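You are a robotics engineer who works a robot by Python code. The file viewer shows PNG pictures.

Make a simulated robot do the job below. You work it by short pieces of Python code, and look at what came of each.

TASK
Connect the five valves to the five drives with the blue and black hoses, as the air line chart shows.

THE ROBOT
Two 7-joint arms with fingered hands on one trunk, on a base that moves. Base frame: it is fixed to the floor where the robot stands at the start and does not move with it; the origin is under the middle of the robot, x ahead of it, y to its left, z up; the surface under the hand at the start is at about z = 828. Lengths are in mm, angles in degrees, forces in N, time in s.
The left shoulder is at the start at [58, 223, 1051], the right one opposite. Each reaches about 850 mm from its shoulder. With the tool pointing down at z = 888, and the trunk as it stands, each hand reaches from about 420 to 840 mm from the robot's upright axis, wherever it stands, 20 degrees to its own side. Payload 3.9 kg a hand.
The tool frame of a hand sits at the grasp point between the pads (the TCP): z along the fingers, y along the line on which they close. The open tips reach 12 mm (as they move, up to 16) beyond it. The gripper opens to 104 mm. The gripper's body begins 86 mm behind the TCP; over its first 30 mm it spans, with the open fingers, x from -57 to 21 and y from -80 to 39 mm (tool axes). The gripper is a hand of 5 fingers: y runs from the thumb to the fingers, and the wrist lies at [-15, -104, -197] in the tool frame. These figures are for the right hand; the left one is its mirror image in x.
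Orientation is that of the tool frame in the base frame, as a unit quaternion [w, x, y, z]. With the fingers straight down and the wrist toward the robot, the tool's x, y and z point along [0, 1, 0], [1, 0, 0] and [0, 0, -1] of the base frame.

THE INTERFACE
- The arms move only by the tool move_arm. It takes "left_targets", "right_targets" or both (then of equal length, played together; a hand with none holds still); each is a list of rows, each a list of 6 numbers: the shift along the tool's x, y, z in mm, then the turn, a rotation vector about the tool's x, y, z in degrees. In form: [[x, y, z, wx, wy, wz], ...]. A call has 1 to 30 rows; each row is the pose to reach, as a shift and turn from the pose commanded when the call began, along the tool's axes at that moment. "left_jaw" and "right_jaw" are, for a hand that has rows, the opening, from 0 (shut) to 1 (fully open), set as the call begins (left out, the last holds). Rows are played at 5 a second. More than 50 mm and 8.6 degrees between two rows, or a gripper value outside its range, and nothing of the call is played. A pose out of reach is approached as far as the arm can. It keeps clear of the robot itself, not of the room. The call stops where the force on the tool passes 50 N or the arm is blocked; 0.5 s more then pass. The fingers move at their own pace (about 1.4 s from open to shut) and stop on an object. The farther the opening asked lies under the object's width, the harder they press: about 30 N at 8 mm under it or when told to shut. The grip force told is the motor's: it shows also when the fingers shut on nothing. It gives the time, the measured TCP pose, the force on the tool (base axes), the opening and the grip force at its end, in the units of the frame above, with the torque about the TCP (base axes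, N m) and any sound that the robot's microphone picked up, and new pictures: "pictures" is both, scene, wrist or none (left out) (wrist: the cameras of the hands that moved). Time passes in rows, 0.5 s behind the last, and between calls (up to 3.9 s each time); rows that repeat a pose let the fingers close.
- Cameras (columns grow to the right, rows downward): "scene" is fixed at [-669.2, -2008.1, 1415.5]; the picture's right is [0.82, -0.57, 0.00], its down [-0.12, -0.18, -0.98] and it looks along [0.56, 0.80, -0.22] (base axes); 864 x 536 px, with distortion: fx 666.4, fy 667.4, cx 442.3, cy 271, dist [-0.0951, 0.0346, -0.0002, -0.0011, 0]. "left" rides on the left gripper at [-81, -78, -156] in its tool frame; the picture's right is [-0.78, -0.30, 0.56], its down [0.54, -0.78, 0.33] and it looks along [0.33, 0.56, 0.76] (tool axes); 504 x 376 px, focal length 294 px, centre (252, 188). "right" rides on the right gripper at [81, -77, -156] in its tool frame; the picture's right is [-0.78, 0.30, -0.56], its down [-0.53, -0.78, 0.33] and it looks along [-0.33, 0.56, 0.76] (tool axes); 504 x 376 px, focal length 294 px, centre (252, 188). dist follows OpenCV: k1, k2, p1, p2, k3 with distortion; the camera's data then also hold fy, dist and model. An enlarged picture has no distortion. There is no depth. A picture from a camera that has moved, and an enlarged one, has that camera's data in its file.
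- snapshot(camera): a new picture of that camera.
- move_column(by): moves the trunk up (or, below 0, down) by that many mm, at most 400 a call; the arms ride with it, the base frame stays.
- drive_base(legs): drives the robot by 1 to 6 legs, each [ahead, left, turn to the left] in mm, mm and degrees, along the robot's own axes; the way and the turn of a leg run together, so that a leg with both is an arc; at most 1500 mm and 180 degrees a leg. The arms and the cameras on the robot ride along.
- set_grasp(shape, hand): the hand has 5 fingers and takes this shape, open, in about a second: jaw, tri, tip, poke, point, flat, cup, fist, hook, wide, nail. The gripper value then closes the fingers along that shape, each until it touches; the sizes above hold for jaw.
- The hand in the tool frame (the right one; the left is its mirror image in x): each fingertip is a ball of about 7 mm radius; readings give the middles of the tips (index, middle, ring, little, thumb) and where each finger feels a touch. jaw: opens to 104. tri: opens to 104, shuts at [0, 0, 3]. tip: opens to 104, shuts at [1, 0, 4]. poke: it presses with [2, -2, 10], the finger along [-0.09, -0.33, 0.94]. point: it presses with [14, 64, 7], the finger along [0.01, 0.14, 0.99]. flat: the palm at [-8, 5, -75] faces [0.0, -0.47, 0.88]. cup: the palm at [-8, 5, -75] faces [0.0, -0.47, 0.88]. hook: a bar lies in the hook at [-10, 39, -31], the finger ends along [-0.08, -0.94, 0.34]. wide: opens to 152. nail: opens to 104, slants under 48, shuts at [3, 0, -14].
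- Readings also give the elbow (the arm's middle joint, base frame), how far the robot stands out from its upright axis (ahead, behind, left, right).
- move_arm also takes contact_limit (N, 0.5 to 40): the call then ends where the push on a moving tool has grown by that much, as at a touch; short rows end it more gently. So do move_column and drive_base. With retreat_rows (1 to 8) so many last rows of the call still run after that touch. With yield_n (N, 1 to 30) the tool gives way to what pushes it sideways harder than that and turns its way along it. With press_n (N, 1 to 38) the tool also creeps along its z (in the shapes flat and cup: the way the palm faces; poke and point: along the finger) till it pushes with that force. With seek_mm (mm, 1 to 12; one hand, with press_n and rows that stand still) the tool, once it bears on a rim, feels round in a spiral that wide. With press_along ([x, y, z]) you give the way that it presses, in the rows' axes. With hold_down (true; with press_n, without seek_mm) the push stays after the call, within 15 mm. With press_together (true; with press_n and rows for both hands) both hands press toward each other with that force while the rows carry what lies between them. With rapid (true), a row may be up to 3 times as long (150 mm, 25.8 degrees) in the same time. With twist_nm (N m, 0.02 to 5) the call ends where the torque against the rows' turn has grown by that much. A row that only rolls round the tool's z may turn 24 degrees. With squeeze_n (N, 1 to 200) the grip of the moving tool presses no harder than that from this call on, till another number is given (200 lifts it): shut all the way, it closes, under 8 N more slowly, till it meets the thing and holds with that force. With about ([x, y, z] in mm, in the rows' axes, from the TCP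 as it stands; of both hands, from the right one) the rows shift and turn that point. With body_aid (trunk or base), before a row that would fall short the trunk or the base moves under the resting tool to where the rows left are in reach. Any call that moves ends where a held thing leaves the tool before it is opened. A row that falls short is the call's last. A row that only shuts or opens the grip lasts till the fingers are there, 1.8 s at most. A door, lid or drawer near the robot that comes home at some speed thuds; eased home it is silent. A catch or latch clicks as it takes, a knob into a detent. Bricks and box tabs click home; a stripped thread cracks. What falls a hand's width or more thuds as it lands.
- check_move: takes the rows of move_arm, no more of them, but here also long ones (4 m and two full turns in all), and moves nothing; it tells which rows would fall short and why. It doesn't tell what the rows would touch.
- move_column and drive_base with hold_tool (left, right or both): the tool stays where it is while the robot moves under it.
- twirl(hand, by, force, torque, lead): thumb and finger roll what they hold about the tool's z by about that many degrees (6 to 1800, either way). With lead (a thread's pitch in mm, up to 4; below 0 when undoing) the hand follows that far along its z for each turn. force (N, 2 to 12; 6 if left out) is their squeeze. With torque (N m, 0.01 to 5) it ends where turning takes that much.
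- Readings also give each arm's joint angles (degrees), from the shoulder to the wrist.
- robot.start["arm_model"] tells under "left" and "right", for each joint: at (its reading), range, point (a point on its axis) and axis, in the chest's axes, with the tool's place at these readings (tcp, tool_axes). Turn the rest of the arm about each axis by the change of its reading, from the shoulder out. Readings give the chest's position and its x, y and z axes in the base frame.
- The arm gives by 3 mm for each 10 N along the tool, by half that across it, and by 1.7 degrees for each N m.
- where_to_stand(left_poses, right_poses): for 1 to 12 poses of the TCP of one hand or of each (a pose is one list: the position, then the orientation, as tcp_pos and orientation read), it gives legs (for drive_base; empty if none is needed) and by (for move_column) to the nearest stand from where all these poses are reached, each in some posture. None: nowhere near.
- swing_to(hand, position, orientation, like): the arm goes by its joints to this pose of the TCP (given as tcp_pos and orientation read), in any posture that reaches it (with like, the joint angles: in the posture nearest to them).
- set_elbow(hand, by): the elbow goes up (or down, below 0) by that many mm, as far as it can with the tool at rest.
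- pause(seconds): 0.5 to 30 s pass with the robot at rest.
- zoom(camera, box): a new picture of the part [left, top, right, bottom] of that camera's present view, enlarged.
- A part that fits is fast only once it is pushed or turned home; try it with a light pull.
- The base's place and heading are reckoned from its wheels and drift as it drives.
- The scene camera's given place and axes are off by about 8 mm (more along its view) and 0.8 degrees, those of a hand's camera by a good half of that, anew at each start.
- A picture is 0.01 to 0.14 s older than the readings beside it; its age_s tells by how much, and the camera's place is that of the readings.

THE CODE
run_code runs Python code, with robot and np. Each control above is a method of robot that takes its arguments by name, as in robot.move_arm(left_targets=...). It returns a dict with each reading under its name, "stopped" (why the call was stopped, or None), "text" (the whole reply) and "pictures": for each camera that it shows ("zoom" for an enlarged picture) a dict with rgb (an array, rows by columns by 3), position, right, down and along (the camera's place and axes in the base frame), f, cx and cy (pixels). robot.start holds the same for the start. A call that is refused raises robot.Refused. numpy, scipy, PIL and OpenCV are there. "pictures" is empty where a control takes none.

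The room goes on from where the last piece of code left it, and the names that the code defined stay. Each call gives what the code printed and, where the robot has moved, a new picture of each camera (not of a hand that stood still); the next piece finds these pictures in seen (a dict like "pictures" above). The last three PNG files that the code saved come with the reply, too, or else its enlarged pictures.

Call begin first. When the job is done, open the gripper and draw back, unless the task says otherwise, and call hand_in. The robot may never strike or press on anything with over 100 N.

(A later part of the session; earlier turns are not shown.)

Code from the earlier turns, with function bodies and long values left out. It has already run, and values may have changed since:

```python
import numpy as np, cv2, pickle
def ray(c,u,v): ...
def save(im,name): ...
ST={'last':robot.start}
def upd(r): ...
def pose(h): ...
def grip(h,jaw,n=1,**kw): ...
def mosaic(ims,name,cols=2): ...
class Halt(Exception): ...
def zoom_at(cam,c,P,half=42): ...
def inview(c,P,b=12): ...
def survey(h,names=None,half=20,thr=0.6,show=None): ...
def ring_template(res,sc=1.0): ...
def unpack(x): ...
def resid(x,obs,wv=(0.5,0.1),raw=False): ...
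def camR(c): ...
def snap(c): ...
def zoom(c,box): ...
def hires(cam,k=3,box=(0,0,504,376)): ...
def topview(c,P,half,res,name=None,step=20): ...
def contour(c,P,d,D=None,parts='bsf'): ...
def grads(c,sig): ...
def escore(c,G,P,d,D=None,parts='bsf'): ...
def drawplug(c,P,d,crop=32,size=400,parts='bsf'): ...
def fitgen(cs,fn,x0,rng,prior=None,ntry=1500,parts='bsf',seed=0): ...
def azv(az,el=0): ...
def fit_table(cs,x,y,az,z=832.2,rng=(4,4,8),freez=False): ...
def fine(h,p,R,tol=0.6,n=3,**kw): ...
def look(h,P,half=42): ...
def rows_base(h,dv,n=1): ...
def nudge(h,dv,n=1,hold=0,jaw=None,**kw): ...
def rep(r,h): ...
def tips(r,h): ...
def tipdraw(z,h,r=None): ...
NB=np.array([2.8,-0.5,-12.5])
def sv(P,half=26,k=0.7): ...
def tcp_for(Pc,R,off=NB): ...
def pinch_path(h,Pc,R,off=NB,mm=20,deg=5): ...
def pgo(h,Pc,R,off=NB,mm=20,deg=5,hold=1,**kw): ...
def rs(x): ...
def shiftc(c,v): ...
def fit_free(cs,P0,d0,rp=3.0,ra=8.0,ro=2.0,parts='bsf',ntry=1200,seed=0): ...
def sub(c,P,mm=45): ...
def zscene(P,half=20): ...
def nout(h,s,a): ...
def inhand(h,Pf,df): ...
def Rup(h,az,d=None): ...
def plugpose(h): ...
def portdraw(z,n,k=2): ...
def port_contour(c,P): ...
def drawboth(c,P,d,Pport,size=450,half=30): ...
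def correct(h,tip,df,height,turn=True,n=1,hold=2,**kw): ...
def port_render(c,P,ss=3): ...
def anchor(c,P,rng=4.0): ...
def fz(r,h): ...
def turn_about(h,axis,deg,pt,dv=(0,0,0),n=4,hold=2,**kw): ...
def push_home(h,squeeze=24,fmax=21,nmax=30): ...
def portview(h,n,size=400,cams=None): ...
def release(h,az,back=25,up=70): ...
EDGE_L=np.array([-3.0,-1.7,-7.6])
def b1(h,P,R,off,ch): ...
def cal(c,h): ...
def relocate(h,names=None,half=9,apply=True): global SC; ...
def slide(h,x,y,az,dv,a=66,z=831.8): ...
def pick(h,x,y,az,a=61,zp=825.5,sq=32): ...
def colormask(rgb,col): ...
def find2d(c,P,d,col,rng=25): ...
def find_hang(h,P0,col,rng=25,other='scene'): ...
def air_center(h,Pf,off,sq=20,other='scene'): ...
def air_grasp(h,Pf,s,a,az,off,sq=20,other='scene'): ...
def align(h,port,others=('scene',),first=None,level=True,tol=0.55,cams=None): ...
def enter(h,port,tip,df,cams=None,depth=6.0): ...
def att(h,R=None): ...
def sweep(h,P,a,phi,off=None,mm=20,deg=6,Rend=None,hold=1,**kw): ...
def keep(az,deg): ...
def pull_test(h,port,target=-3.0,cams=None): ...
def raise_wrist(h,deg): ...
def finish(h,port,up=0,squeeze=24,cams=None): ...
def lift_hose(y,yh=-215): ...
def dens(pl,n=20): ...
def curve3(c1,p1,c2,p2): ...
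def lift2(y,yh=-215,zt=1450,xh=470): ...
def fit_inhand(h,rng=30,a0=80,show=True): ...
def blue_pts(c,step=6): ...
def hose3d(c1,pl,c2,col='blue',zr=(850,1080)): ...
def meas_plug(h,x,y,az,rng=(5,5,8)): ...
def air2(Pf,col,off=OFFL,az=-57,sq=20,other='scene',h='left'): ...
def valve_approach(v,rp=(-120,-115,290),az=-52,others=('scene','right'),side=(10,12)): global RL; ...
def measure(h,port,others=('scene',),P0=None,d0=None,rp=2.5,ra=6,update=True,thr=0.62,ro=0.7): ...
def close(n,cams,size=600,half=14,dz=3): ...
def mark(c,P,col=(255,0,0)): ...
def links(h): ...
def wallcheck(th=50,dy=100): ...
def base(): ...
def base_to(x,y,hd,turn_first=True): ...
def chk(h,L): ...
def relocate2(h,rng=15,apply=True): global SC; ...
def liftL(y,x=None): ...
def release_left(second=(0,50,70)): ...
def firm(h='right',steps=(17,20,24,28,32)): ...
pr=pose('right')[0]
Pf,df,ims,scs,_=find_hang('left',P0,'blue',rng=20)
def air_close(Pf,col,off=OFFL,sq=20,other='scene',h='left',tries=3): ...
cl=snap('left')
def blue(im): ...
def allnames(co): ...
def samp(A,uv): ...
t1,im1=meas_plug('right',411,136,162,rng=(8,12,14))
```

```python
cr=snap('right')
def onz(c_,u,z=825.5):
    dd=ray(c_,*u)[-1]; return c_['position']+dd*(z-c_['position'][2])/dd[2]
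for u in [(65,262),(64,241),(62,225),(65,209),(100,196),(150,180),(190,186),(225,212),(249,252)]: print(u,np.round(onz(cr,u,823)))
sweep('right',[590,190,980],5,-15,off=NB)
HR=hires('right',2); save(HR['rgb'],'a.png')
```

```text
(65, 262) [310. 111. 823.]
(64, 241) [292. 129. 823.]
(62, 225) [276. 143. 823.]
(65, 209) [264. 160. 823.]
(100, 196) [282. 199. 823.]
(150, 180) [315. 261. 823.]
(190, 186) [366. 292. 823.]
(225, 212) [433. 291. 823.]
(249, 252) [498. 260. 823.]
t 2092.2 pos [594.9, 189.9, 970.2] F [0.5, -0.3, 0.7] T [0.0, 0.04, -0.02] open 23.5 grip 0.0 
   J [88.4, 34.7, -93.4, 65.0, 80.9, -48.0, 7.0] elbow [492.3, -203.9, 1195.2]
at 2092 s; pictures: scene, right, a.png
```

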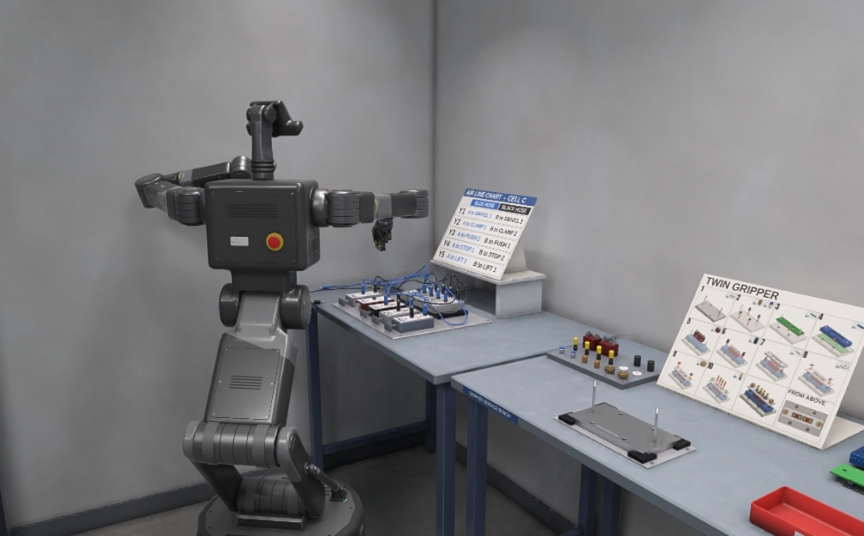

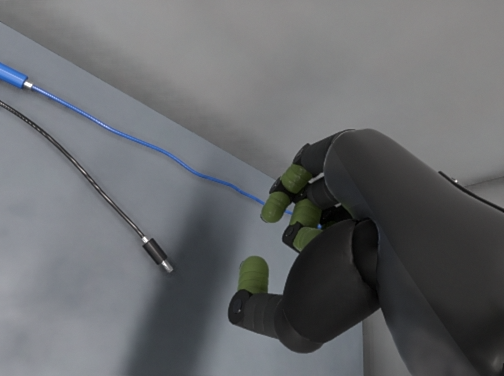

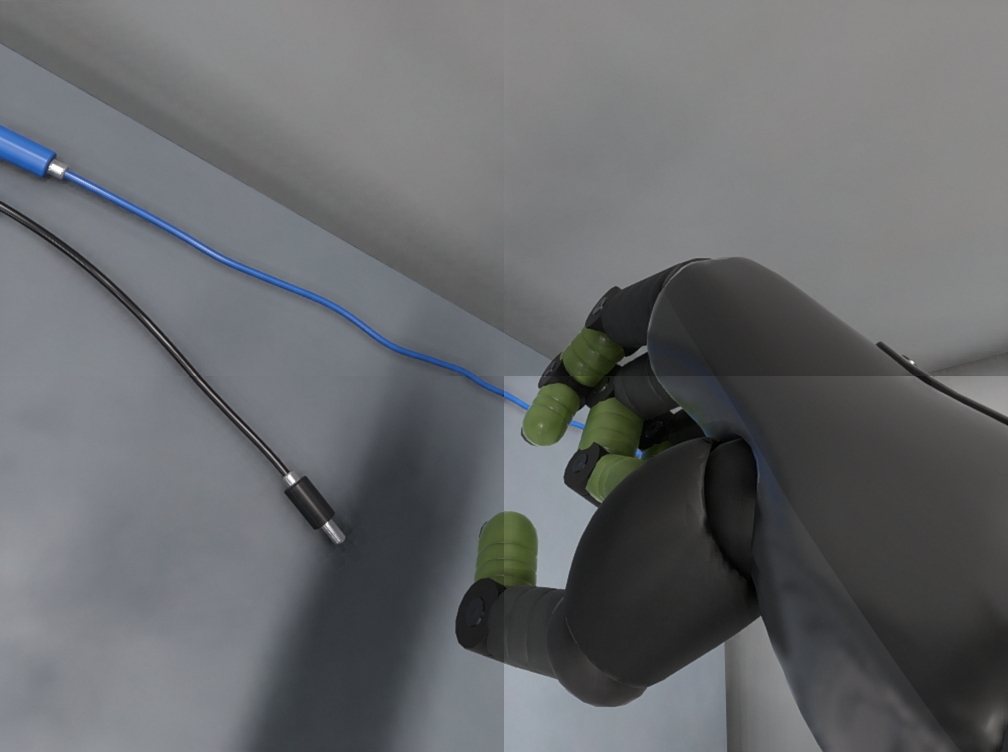

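```python
cr=snap('right'); Pq=onz(cr,(155,251)); Pt_=onz(cr,(169,269)); azq=np.degrees(np.arctan2(*(Pt_-Pq)[1::-1])); print(Pq,azq)
tq,imq=meas_plug('right',Pq[0],Pq[1],azq,rng=(5,5,8))
sweep('right',[434,51,1110],10,45,off=NB)
base_to(20,-150,70)
sweep('right',[600,200,960],15,-20,off=NB)
tq,imq2=meas_plug('right',tq[0],tq[1],tq[2],rng=(10,10,8))
mosaic([imq,imq2,snap('right')['rgb']],'a.png',cols=3)
```

```text
[583.71 204.16 825.5 ] -37.22982849276488
  plug [583.64 203.97 -36.44] 0.52
t 2095.7 pos [435.7, 55.0, 1095.1] F [-0.4, -0.6, 0.6] T [0.0, -0.01, 0.02] open 23.5 grip 0.1 
   J [95.8, 56.6, -80.6, 102.5, 112.3, -68.1, -43.7] elbow [509.5, -329.3, 1227.2]
base [16.5, -146.7, 70.1] None L elbow [-339.9, 234.0, 1233.9] chest [10.3, -166.0, 1207.1] []
t 2101.9 pos [605.0, 196.7, 947.5] F [0.0, 0.0, -1.1] T [-0.03, 0.01, 0.0] open 23.5 grip 0.1 
   J [82.3, 69.6, -91.2, 97.6, 51.8, -57.0, 36.1] elbow [554.3, -186.3, 1190.0]
  plug [585.77 200.86 -36.48] 0.55
at 2102 s; pictures: scene, right, left, a.png
```

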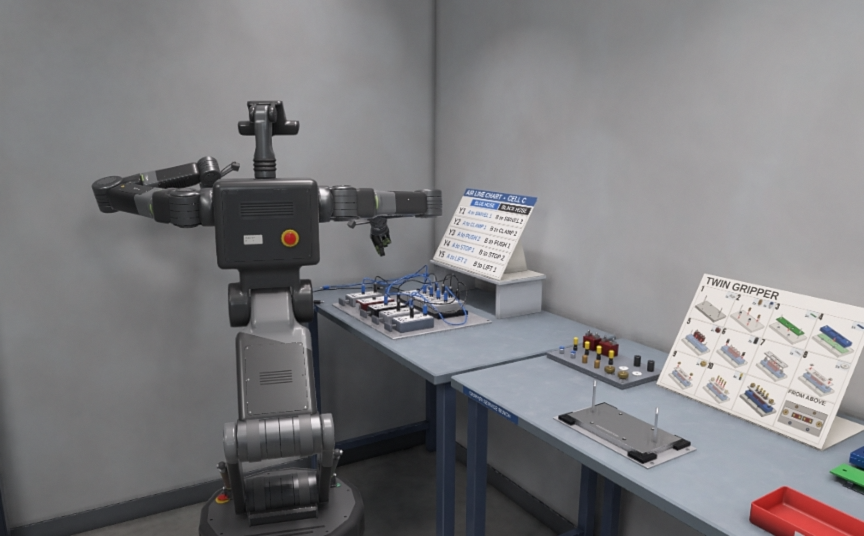

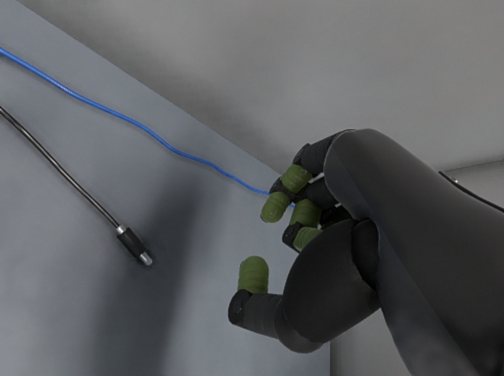

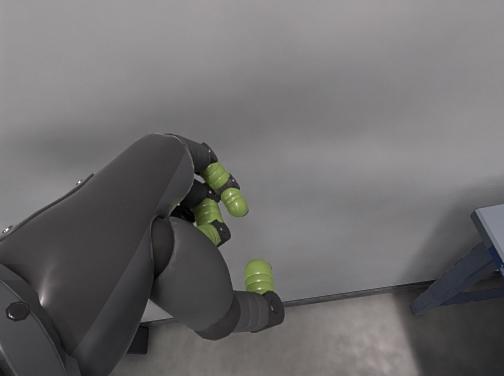

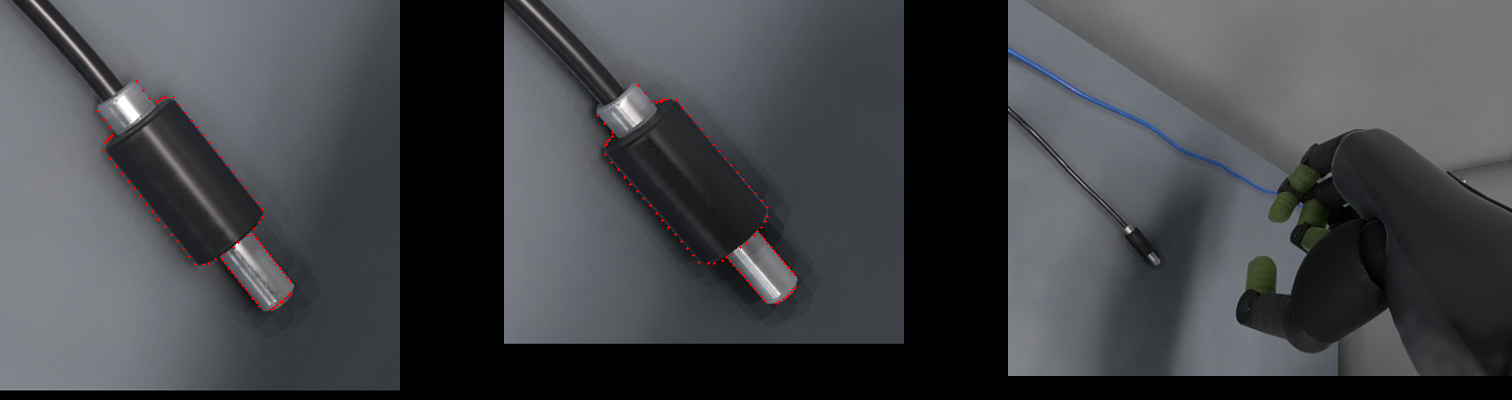

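```python
pick('right',tq[0],tq[1],tq[2]+180,a=92,sq=14)
print(np.round(links('right')))
```

```text
t 2104.1 pos [624.7, 174.8, 863.6] F [-0.13, 0.16, -0.05] T [0.0, 0.01, 0.03] open 23.5 grip 0.1 
   J [70.5, 70.3, -90.6, 90.8, 49.1, -45.6, 55.8] elbow [556.1, -199.2, 1168.3]
  plug [584.51 201.56 143.56] 0.34
t 2109.9 pos [589.0, 198.8, 814.1] F [-0.3, 0.1, 1.1] T [0.02, 0.02, -0.01] open 23.7 grip 0.2 ["stopped in row 15 (right hand): the force on the tool changed by as much as was asked; the commanded pose now lies on the row's line, as far along as the tool got"]
   tips [1.6, 19.0, -14.6] [2.6, -19.8, -15.2] touch [[7.2, 14.8, -6.5], None, None, None, None]
  height over plan 1.0
t 2113.2 pos [588.5, 199.7, 814.4] F [0.26, 0.2, 2.8] T [0.0, 0.05, -0.01] open 7.9 grip 5.0 
   tips [3.8, 9.8, -14.5] [2.8, -12.7, -15.4] touch [[3.6, 8.1, -11.8], None, None, None, [3.0, -7.3, -14.7]]
t 2116.5 pos [589.4, 199.6, 827.0] F [0.01, 0.3, -0.19] T [0.01, 0.01, -0.04] open 5.8 grip 13.6 
   tips [4.3, 8.5, -14.0] [2.2, -12.8, -14.8] touch [[3.9, 4.1, -14.6], None, None, None, [3.2, -7.8, -14.8]]
[[ 230. -210. 1209.]
 [ 549. -169. 1147.]
 [ 532.  109. 1027.]
 [ 589.  200.  827.]
 [ 475.  188.  981.]]
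at 2117 s; pictures: scene, right, a.png
```

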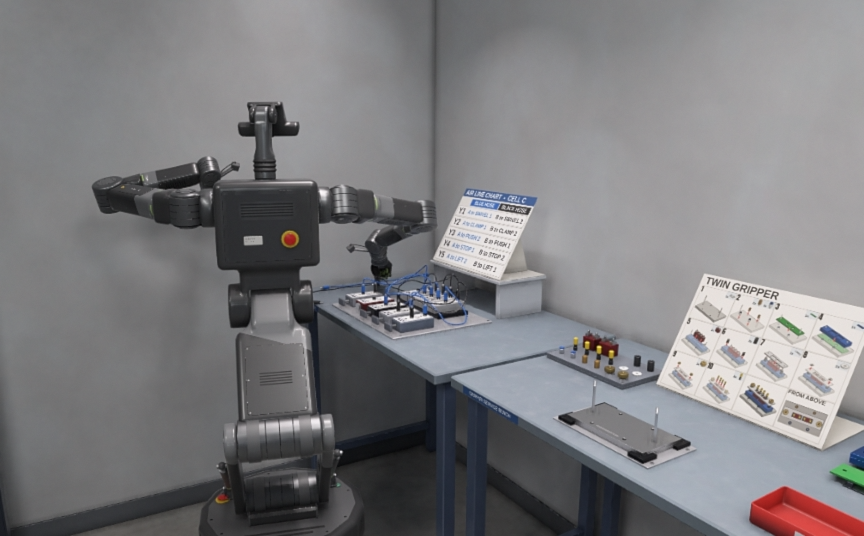

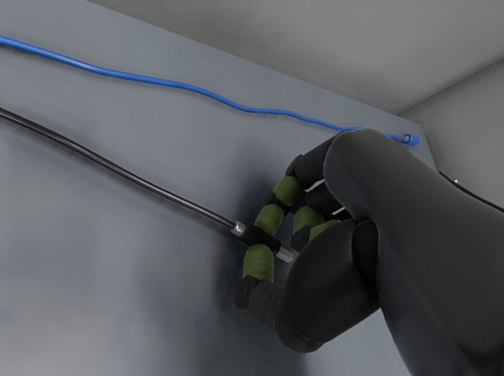

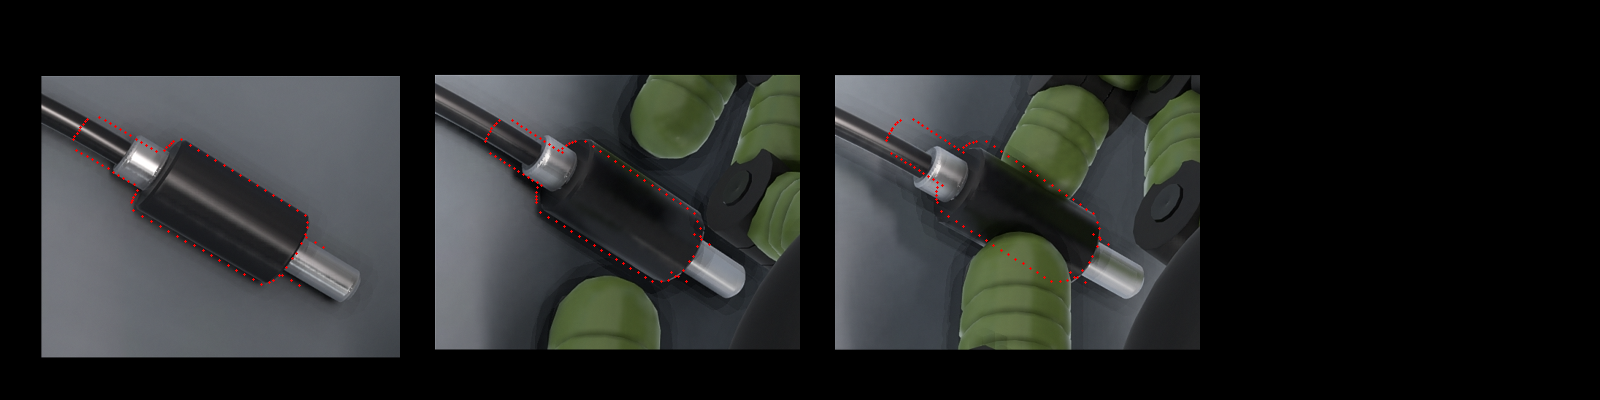

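```python
firm(steps=(17,20,24))
sweep('right',[660,198,846],6,-18,off=NB,mm=8,contact_limit=4)
sweep('right',[725,200,846],12,-6,off=NB,mm=8,contact_limit=4)
print(np.round(links('right')), ST['last']['right_opening'])
mosaic([zscene([500,150,830],80)['rgb'],snap('right')['rgb'],snap('left')['rgb']],'a.png',cols=2)
```

```text
17 5.4 17.1 | 20 5.3 20.1 | 24 5.3 24.3 |    tips [4.3, 8.5, -14.0] [3.0, -12.6, -14.3] touch [[3.0, 3.5, -13.9], None, None, None, [3.6, -7.4, -15.1]]
t 2122.2 pos [663.6, 196.3, 833.8] F [-0.2, -0.7, -0.4] T [0.04, -0.03, 0.05] open 5.4 grip 23.8 
   J [71.9, 65.1, -95.1, 73.7, 69.8, -30.8, 17.9] elbow [553.1, -171.5, 1156.3]
t 2126.2 pos [731.6, 198.9, 834.7] F [-0.1, -0.1, -0.9] T [0.0, 0.02, -0.02] open 5.4 grip 24.1 
   J [69.3, 59.8, -89.7, 53.1, 99.4, -30.5, -30.0] elbow [545.5, -143.3, 1143.2]
[[ 230. -210. 1209.]
 [ 545. -145. 1141.]
 [ 692.   97. 1033.]
 [ 732.  199.  835.]
 [ 612.  133.  971.]] 5.4
at 2126 s; pictures: scene, right, a.png
```

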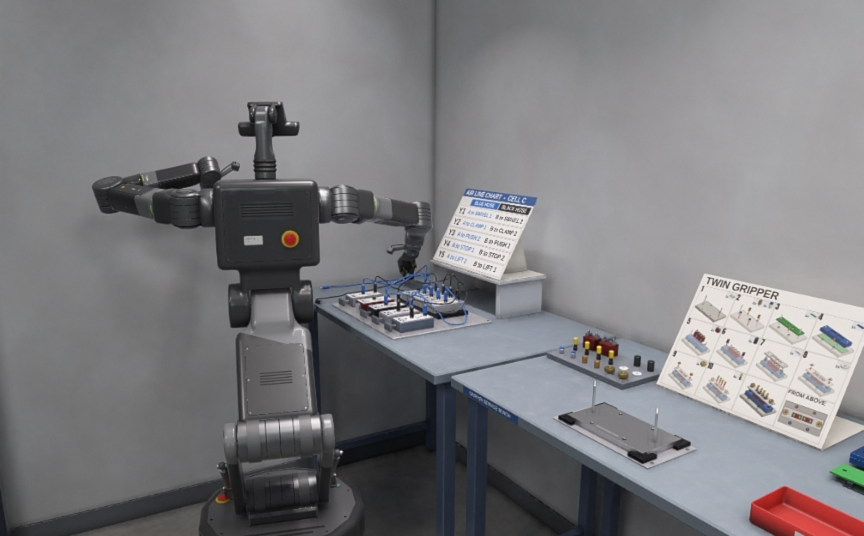

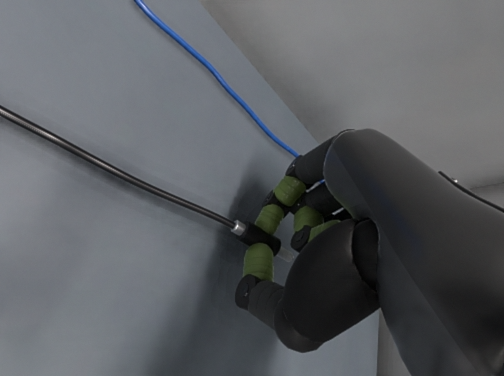

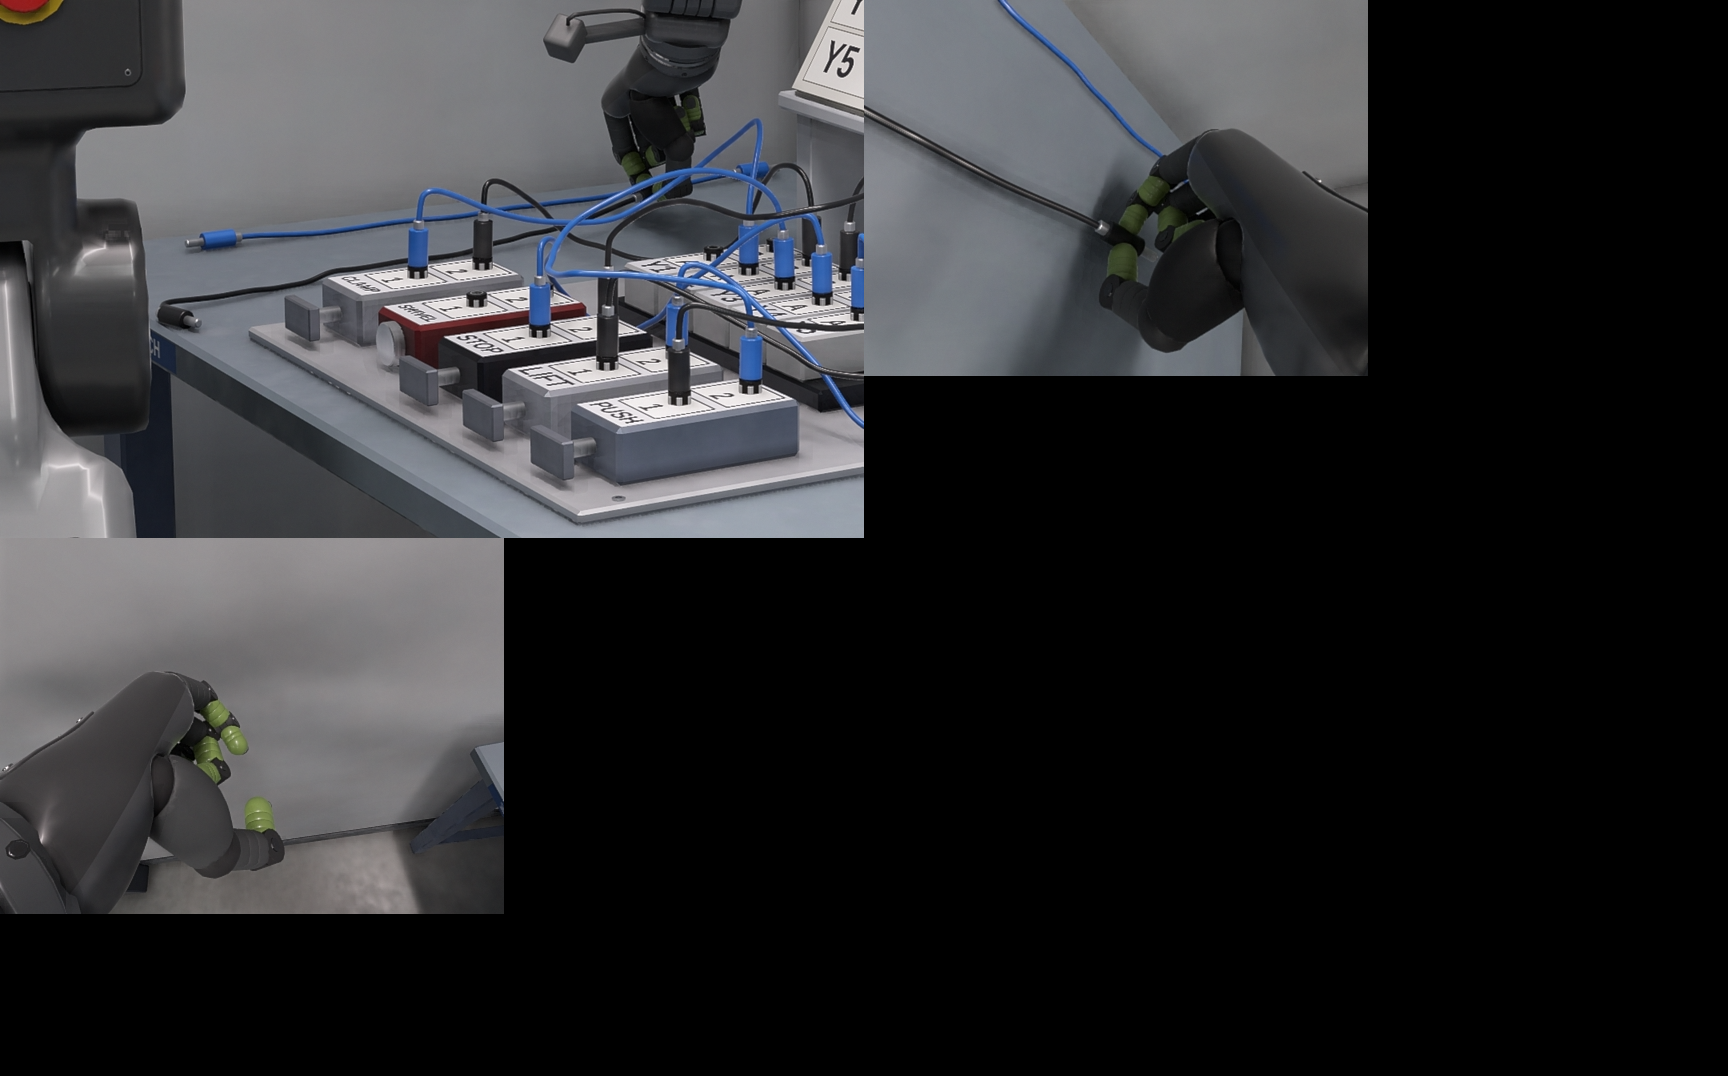

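```python
print('chart corner',onz(cl,(247,115),955),'shelf corner',onz(cl,(237,121),948))
r=sweep('right',[770,210,856],27,0,off=NB,mm=8,contact_limit=4)
print(np.round(links('right')))
r=sweep('right',[815,218,866],41,4,off=NB,mm=8,contact_limit=4)
print(np.round(links('right')), ST['last']['right_opening'])
mosaic([zscene([500,150,830],80)['rgb'],snap('right')['rgb']],'a.png',cols=2)
```

```text
chart corner [718.57  19.15 955.  ] shelf corner [713.57  37.98 948.  ]
t 2128.6 pos [777.1, 210.9, 846.8] F [0.2, -0.7, -1.0] T [-0.03, -0.03, 0.01] open 5.5 grip 23.7 
   J [69.8, 56.8, -90.0, 47.4, 92.2, -24.8, -38.1] elbow [539.6, -126.3, 1137.6]
[[ 230. -210. 1209.]
 [ 540. -128. 1138.]
 [ 699.  106. 1031.]
 [ 777.  211.  847.]
 [ 635.  133.  950.]]
t 2131.0 pos [825.4, 219.9, 858.1] F [-0.3, 0.0, -0.3] T [-0.02, 0.02, 0.0] open 5.5 grip 24.2 
   J [68.0, 53.5, -88.6, 39.5, 89.2, -15.5, -48.6] elbow [536.0, -111.9, 1128.3]
[[ 230. -210. 1209.]
 [ 533. -114. 1127.]
 [ 712.  106. 1018.]
 [ 825.  220.  858.]
 [ 668.  131.  923.]] 5.5
at 2131 s; pictures: scene, right, a.png
```

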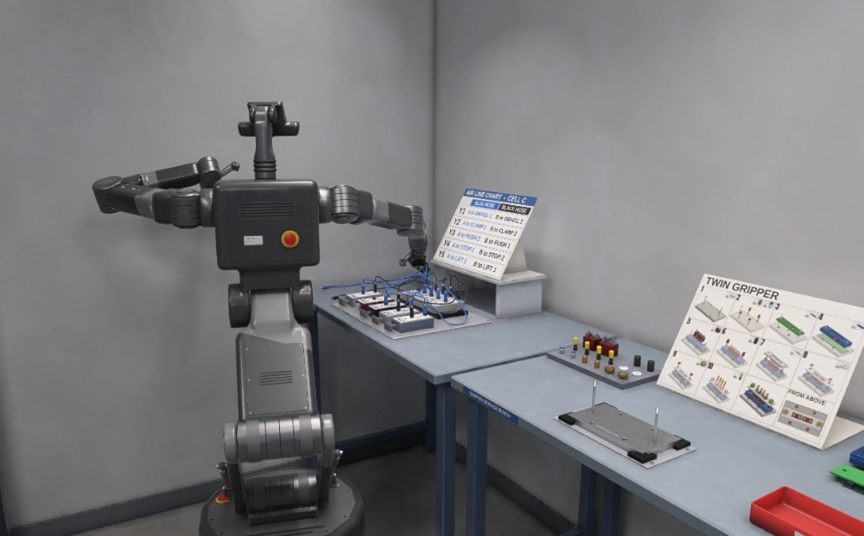

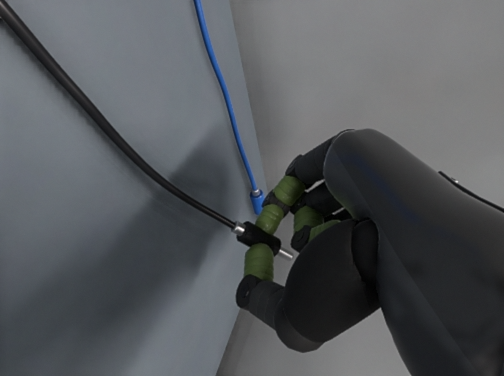

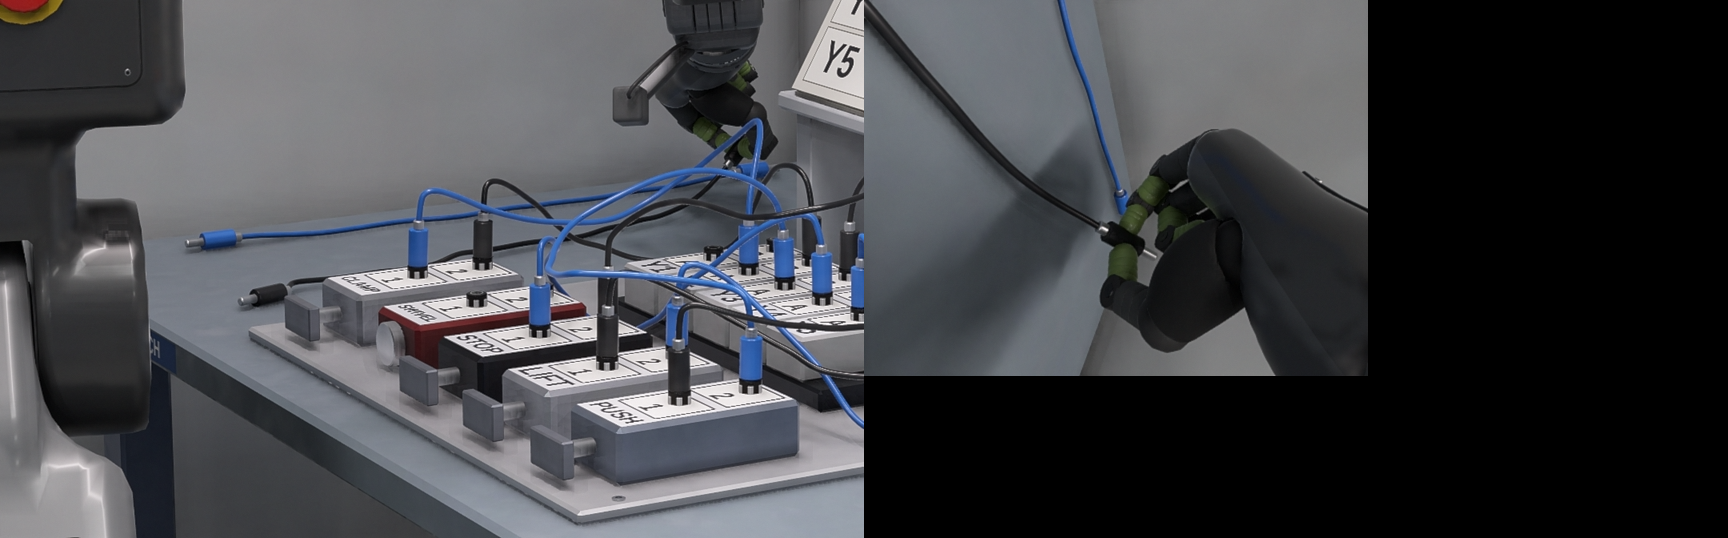

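```python
r=sweep('right',[790,216,836],30,4,off=NB,mm=6,contact_limit=3)
r=grip('right',0.23,n=5,squeeze_n=200); rep(r,'right')
r=nudge('right',[-25,0,45],n=4,contact_limit=4); rep(r,'right')
im_a=snap('right')['rgb']
sweep('right',[640,200,960],10,0,off=NB)
sweep('right',[440,175,930],-25,20,off=NB)
zq=zscene([500,150,830],80); Pq=onz(zq,(268,294)); print(Pq)
mosaic([im_a,snap('right')['rgb']],'a.png',cols=2)
```

```text
t 2133.2 pos [799.5, 218.3, 826.8] F [-0.1, -0.2, -0.1] T [0.0, -0.01, 0.0] open 5.7 grip 23.6 
   J [63.6, 50.1, -77.9, 32.7, 104.7, -25.6, -65.4] elbow [525.0, -99.9, 1107.2]
t 2135.6 pos [799.4, 218.5, 826.7] F [0.04, 0.0, -0.04] T [0.0, -0.03, 0.0] open 24.7 grip 0.0 
t 2138.1 pos [774.0, 216.5, 871.3] F [-0.2, -0.7, 0.6] T [-0.01, 0.03, -0.01] open 24.7 grip 0.0 
t 2140.3 pos [645.3, 198.8, 950.4] F [-1.0, 0.1, 0.2] T [0.01, -0.01, 0.0] open 24.7 grip 0.0 
   J [84.3, 71.1, -92.4, 82.5, 84.5, -43.1, -9.6] elbow [560.6, -197.4, 1194.3]
t 2143.7 pos [438.4, 177.4, 913.8] F [-0.4, 0.8, 0.6] T [-0.01, 0.01, 0.0] open 24.7 grip 0.0 
   J [72.4, 67.6, -87.0, 89.2, 123.8, -50.5, -29.2] elbow [556.4, -182.1, 1164.1]
[378.06 163.07 825.5 ]
at 2144 s; pictures: scene, right, a.png
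```

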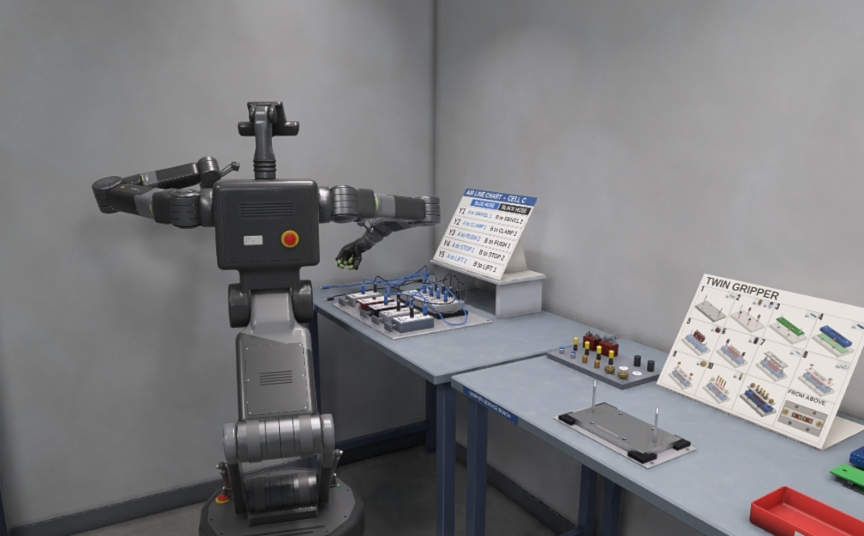

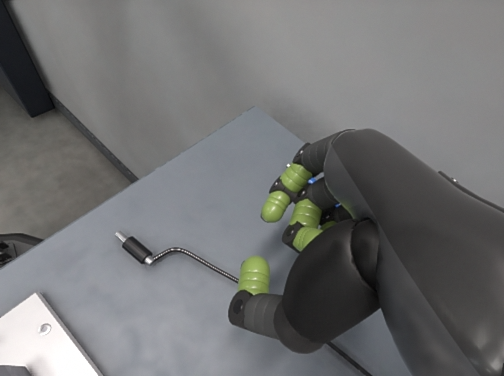

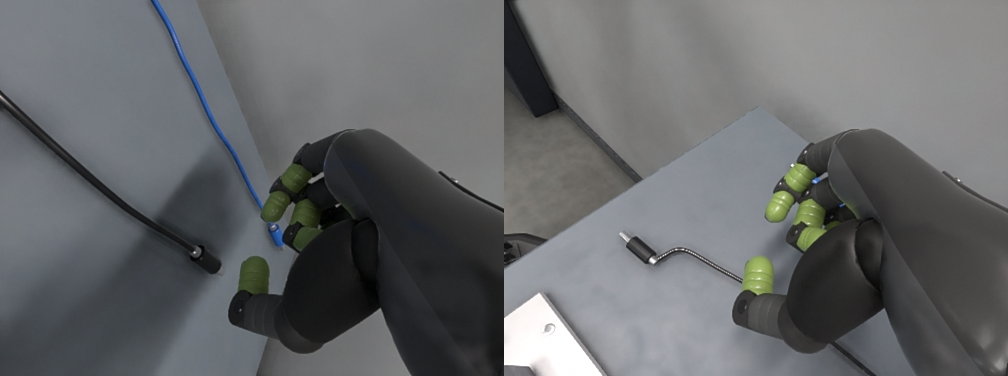

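```python
cr=snap('right'); Pq=onz(cr,(137,249)); Pt_=onz(cr,(118,234)); azq=np.degrees(np.arctan2(*(Pt_-Pq)[1::-1])); print(Pq,azq)
t1,im1=meas_plug('right',Pq[0],Pq[1],azq,rng=(5,5,8))
zz=look('right',Pq+[25,10,0],80)
mosaic([im1,zz['rgb']],'a.png',cols=2)
for u in [(152,261),(165,252),(180,250),(205,262),(238,281)]: print(u,np.round(onz(cr,u,822)))
```

```text
[353.88 142.88 825.5 ] -176.15521223461224
  plug [ 355.11  142.41 -178.09] 0.42
(152, 261) [370. 145. 822.]
(165, 252) [372. 158. 822.]
(180, 250) [381. 168. 822.]
(205, 262) [405. 174. 822.]
(238, 281) [439. 181. 822.]
at 2144 s; pictures: a.png
```

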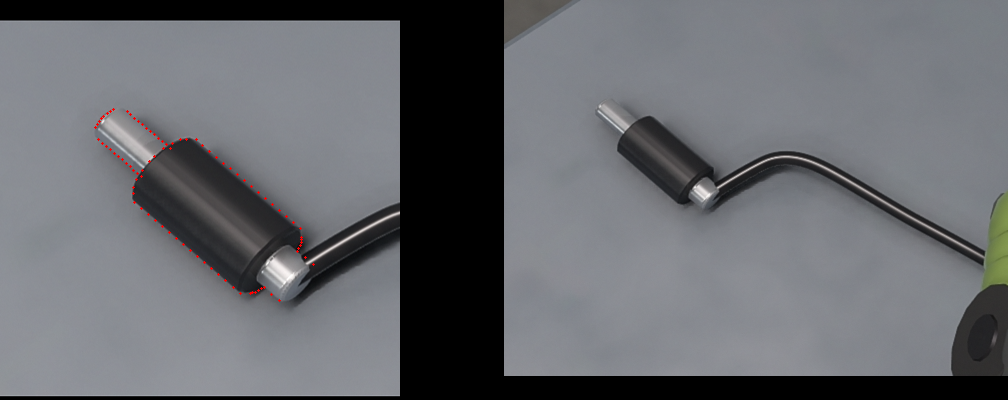

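```python
pick('right',t1[0],t1[1],t1[2]+360,sq=14)
```

```text
t 2145.2 pos [392.9, 143.5, 862.5] F [0.16, 0.08, -0.24] T [0.01, -0.02, 0.02] open 24.7 grip 0.0 
   J [65.7, 74.1, -94.1, 105.3, 110.6, -25.2, -4.7] elbow [554.4, -224.6, 1163.0]
  plug [354.01 141.47 181.63] 0.44
t 2150.8 pos [351.7, 141.0, 814.3] F [0.1, 0.7, 0.8] T [0.03, -0.07, 0.0] open 24.7 grip 0.0 ["stopped in row 14 (right hand): the force on the tool changed by as much as was asked; the commanded pose now lies on the row's line, as far along as the tool got"]
   tips [2.5, 19.7, -14.8] [2.2, -20.4, -14.8] touch None
  height over plan 1.1
t 2154.2 pos [351.3, 141.5, 813.8] F [0.4, 0.5, 2.69] T [0.03, 0.0, -0.02] open 6.5 grip 5.3 
   tips [4.1, 9.2, -14.3] [3.5, -13.4, -15.4] touch [[1.9, 5.6, -12.0], None, None, None, [3.3, -8.9, -15.2]]
t 2157.3 pos [353.2, 140.2, 828.9] F [-0.38, -0.17, -0.14] T [0.0, 0.0, 0.02] open 5.8 grip 14.2 
   tips [4.5, 9.4, -12.1] [1.3, -13.0, -15.4] touch [[3.1, 4.4, -13.0], None, None, None, [3.1, -7.4, -13.5]]
at 2157 s; pictures: scene, right, a.png
```

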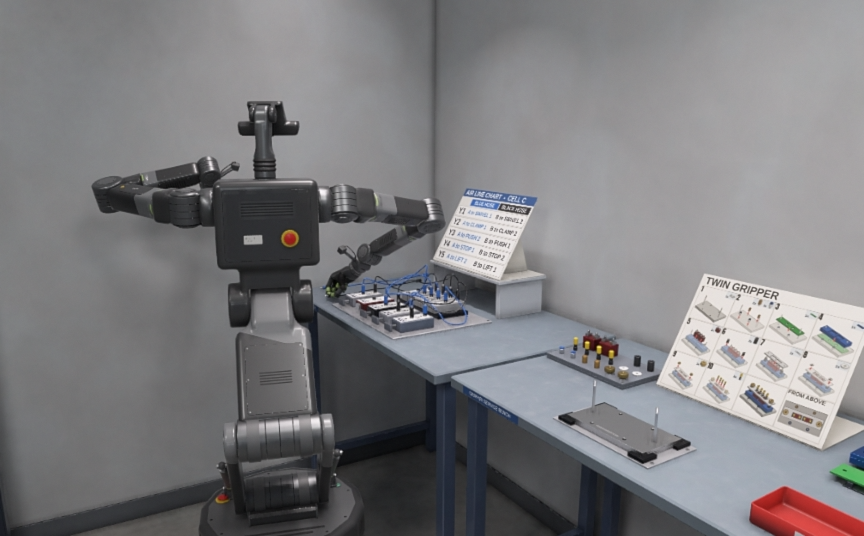

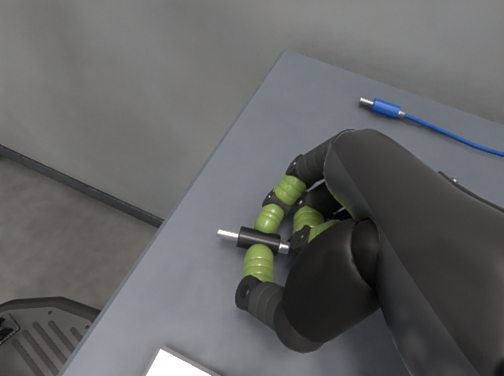

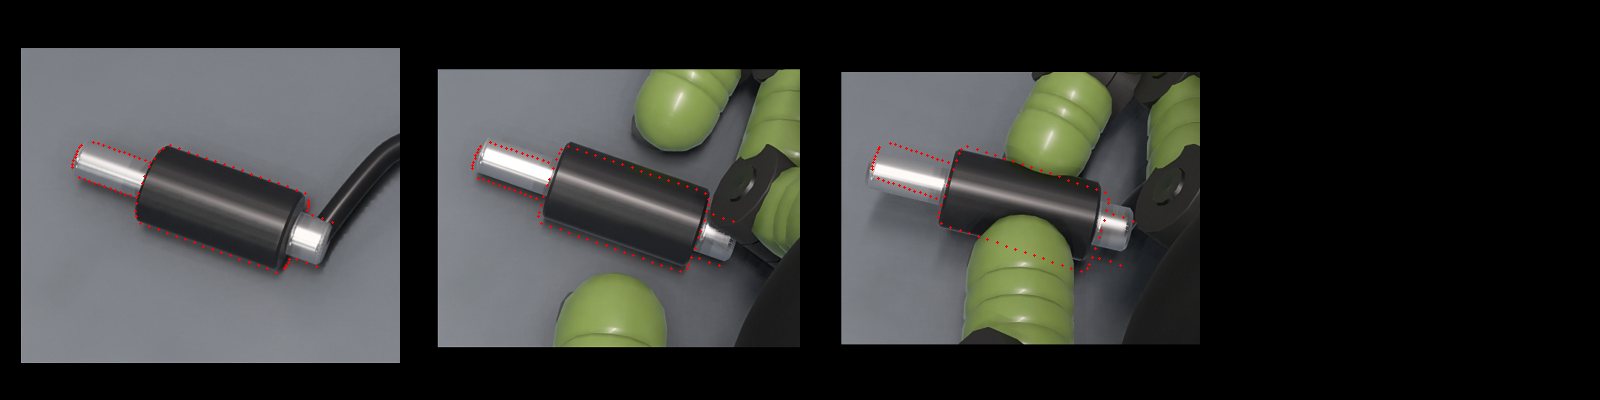

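```python
firm(steps=(17,20))
sweep('right',[380,145,930],-9,15)
print(ST['last']['right_opening'],ST['last']['right_grip_force'],ST['last']['right_touch'])
sweep('right',[460,160,1030],45,45)
print(ST['last']['right_opening'],ST['last']['right_grip_force'],ST['last']['right_touch'])
pr=pose('right')[0]
t,im=fit_inhand('right',a0=65)
mosaic([zscene(pr+[40,0,-30],40)['rgb'],zscene([560,170,930],80)['rgb'],im,snap('right')['rgb']],'a.png',cols=2)
```

```text
17 5.5 17.3 | 20 5.5 19.9 |    tips [3.8, 8.5, -12.5] [2.8, -11.3, -15.2] touch [[3.7, 4.7, -11.8], None, None, None, [3.9, -6.9, -12.9]]
t 2160.0 pos [382.8, 149.1, 915.6] F [0.7, -0.5, -0.6] T [0.02, -0.01, 0.0] open 5.5 grip 20.0 
   J [79.5, 73.6, -96.3, 117.1, 81.0, -38.4, 11.7] elbow [557.7, -214.7, 1188.1]
5.5 20.0 [[3.9, 5.0, -11.7], None, None, None, [3.9, -6.8, -12.2]]
t 2162.7 pos [466.1, 168.3, 1025.7] F [0.7, 0.6, 0.1] T [-0.02, -0.01, -0.01] open 5.5 grip 19.7 
   J [85.3, 85.7, -91.7, 129.6, 52.0, -35.3, -18.0] elbow [552.6, -283.2, 1206.1]
5.5 19.7 [[3.4, 5.2, -12.3], None, None, None, [4.2, -6.9, -11.4]]
  inhand [  4.93  -1.57 -10.84  47.95   2.66] 0.36
at 2163 s; pictures: scene, right, a.png
```

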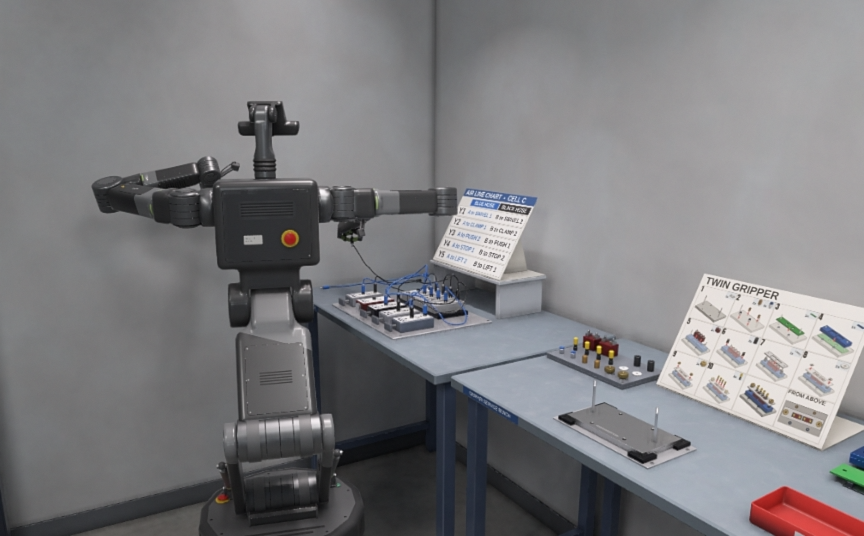

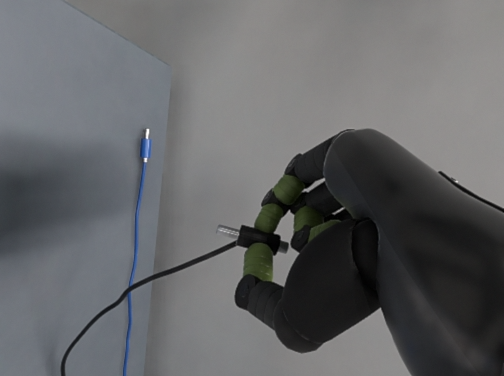

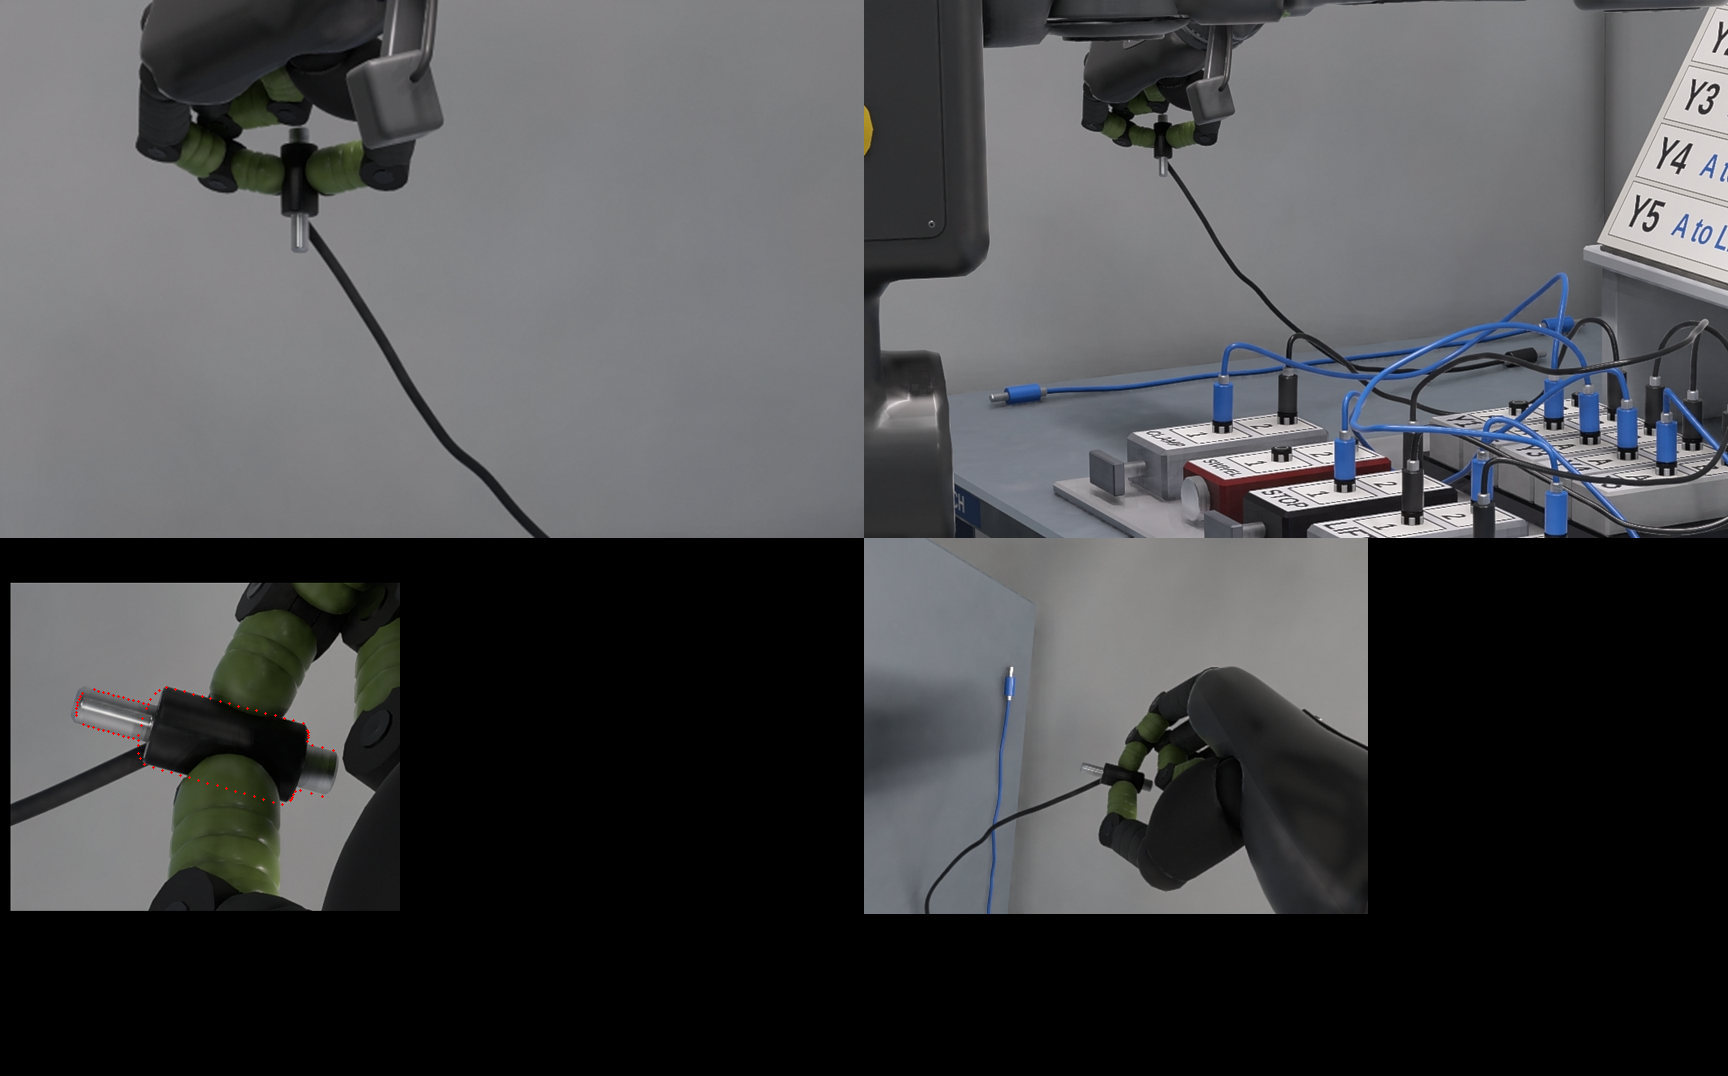

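```python
for tg,a,ph in [([530,180,1130],52,55),([560,185,1230],55,60),([550,185,1330],58,65)]:
    r=sweep('right',tg,a,ph,mm=10); print('   ',r['right_opening'],r['right_touch'])
pr=pose('right')[0]
mosaic([zscene(pr+[10,0,-10],25)['rgb'],zscene([580,190,950],80)['rgb'],snap('right')['rgb']],'a.png',cols=2)
```

```text
t 2166.1 pos [535.0, 191.6, 1126.3] F [0.6, -0.9, -0.2] T [0.02, -0.03, -0.01] open 5.5 grip 19.7 
   J [92.5, 87.0, -82.3, 113.3, 97.1, -38.0, -68.6] elbow [551.1, -283.1, 1215.6]
    5.5 [[3.7, 5.5, -11.8], None, None, None, [4.0, -7.3, -11.5]]
t 2169.1 pos [562.0, 198.0, 1225.6] F [-0.1, -0.6, -0.3] T [-0.02, 0.02, -0.01] open 5.5 grip 20.2 
   J [98.9, 81.9, -72.4, 100.5, 109.7, -53.7, -81.3] elbow [554.7, -260.2, 1226.2]
    5.5 [[4.5, 4.6, -12.1], None, None, None, [4.7, -7.1, -12.5]]
t 2172.2 pos [554.6, 196.3, 1327.6] F [0.3, 0.1, -0.6] T [0.02, -0.01, -0.01] open 5.5 grip 20.5 
   J [106.4, 74.1, -64.2, 90.0, 113.0, -67.5, -84.0] elbow [558.0, -219.8, 1249.4]
    5.5 [[3.8, 5.0, -11.6], None, None, None, [4.5, -6.5, -12.0]]
at 2174 s; pictures: scene, right, a.png
```

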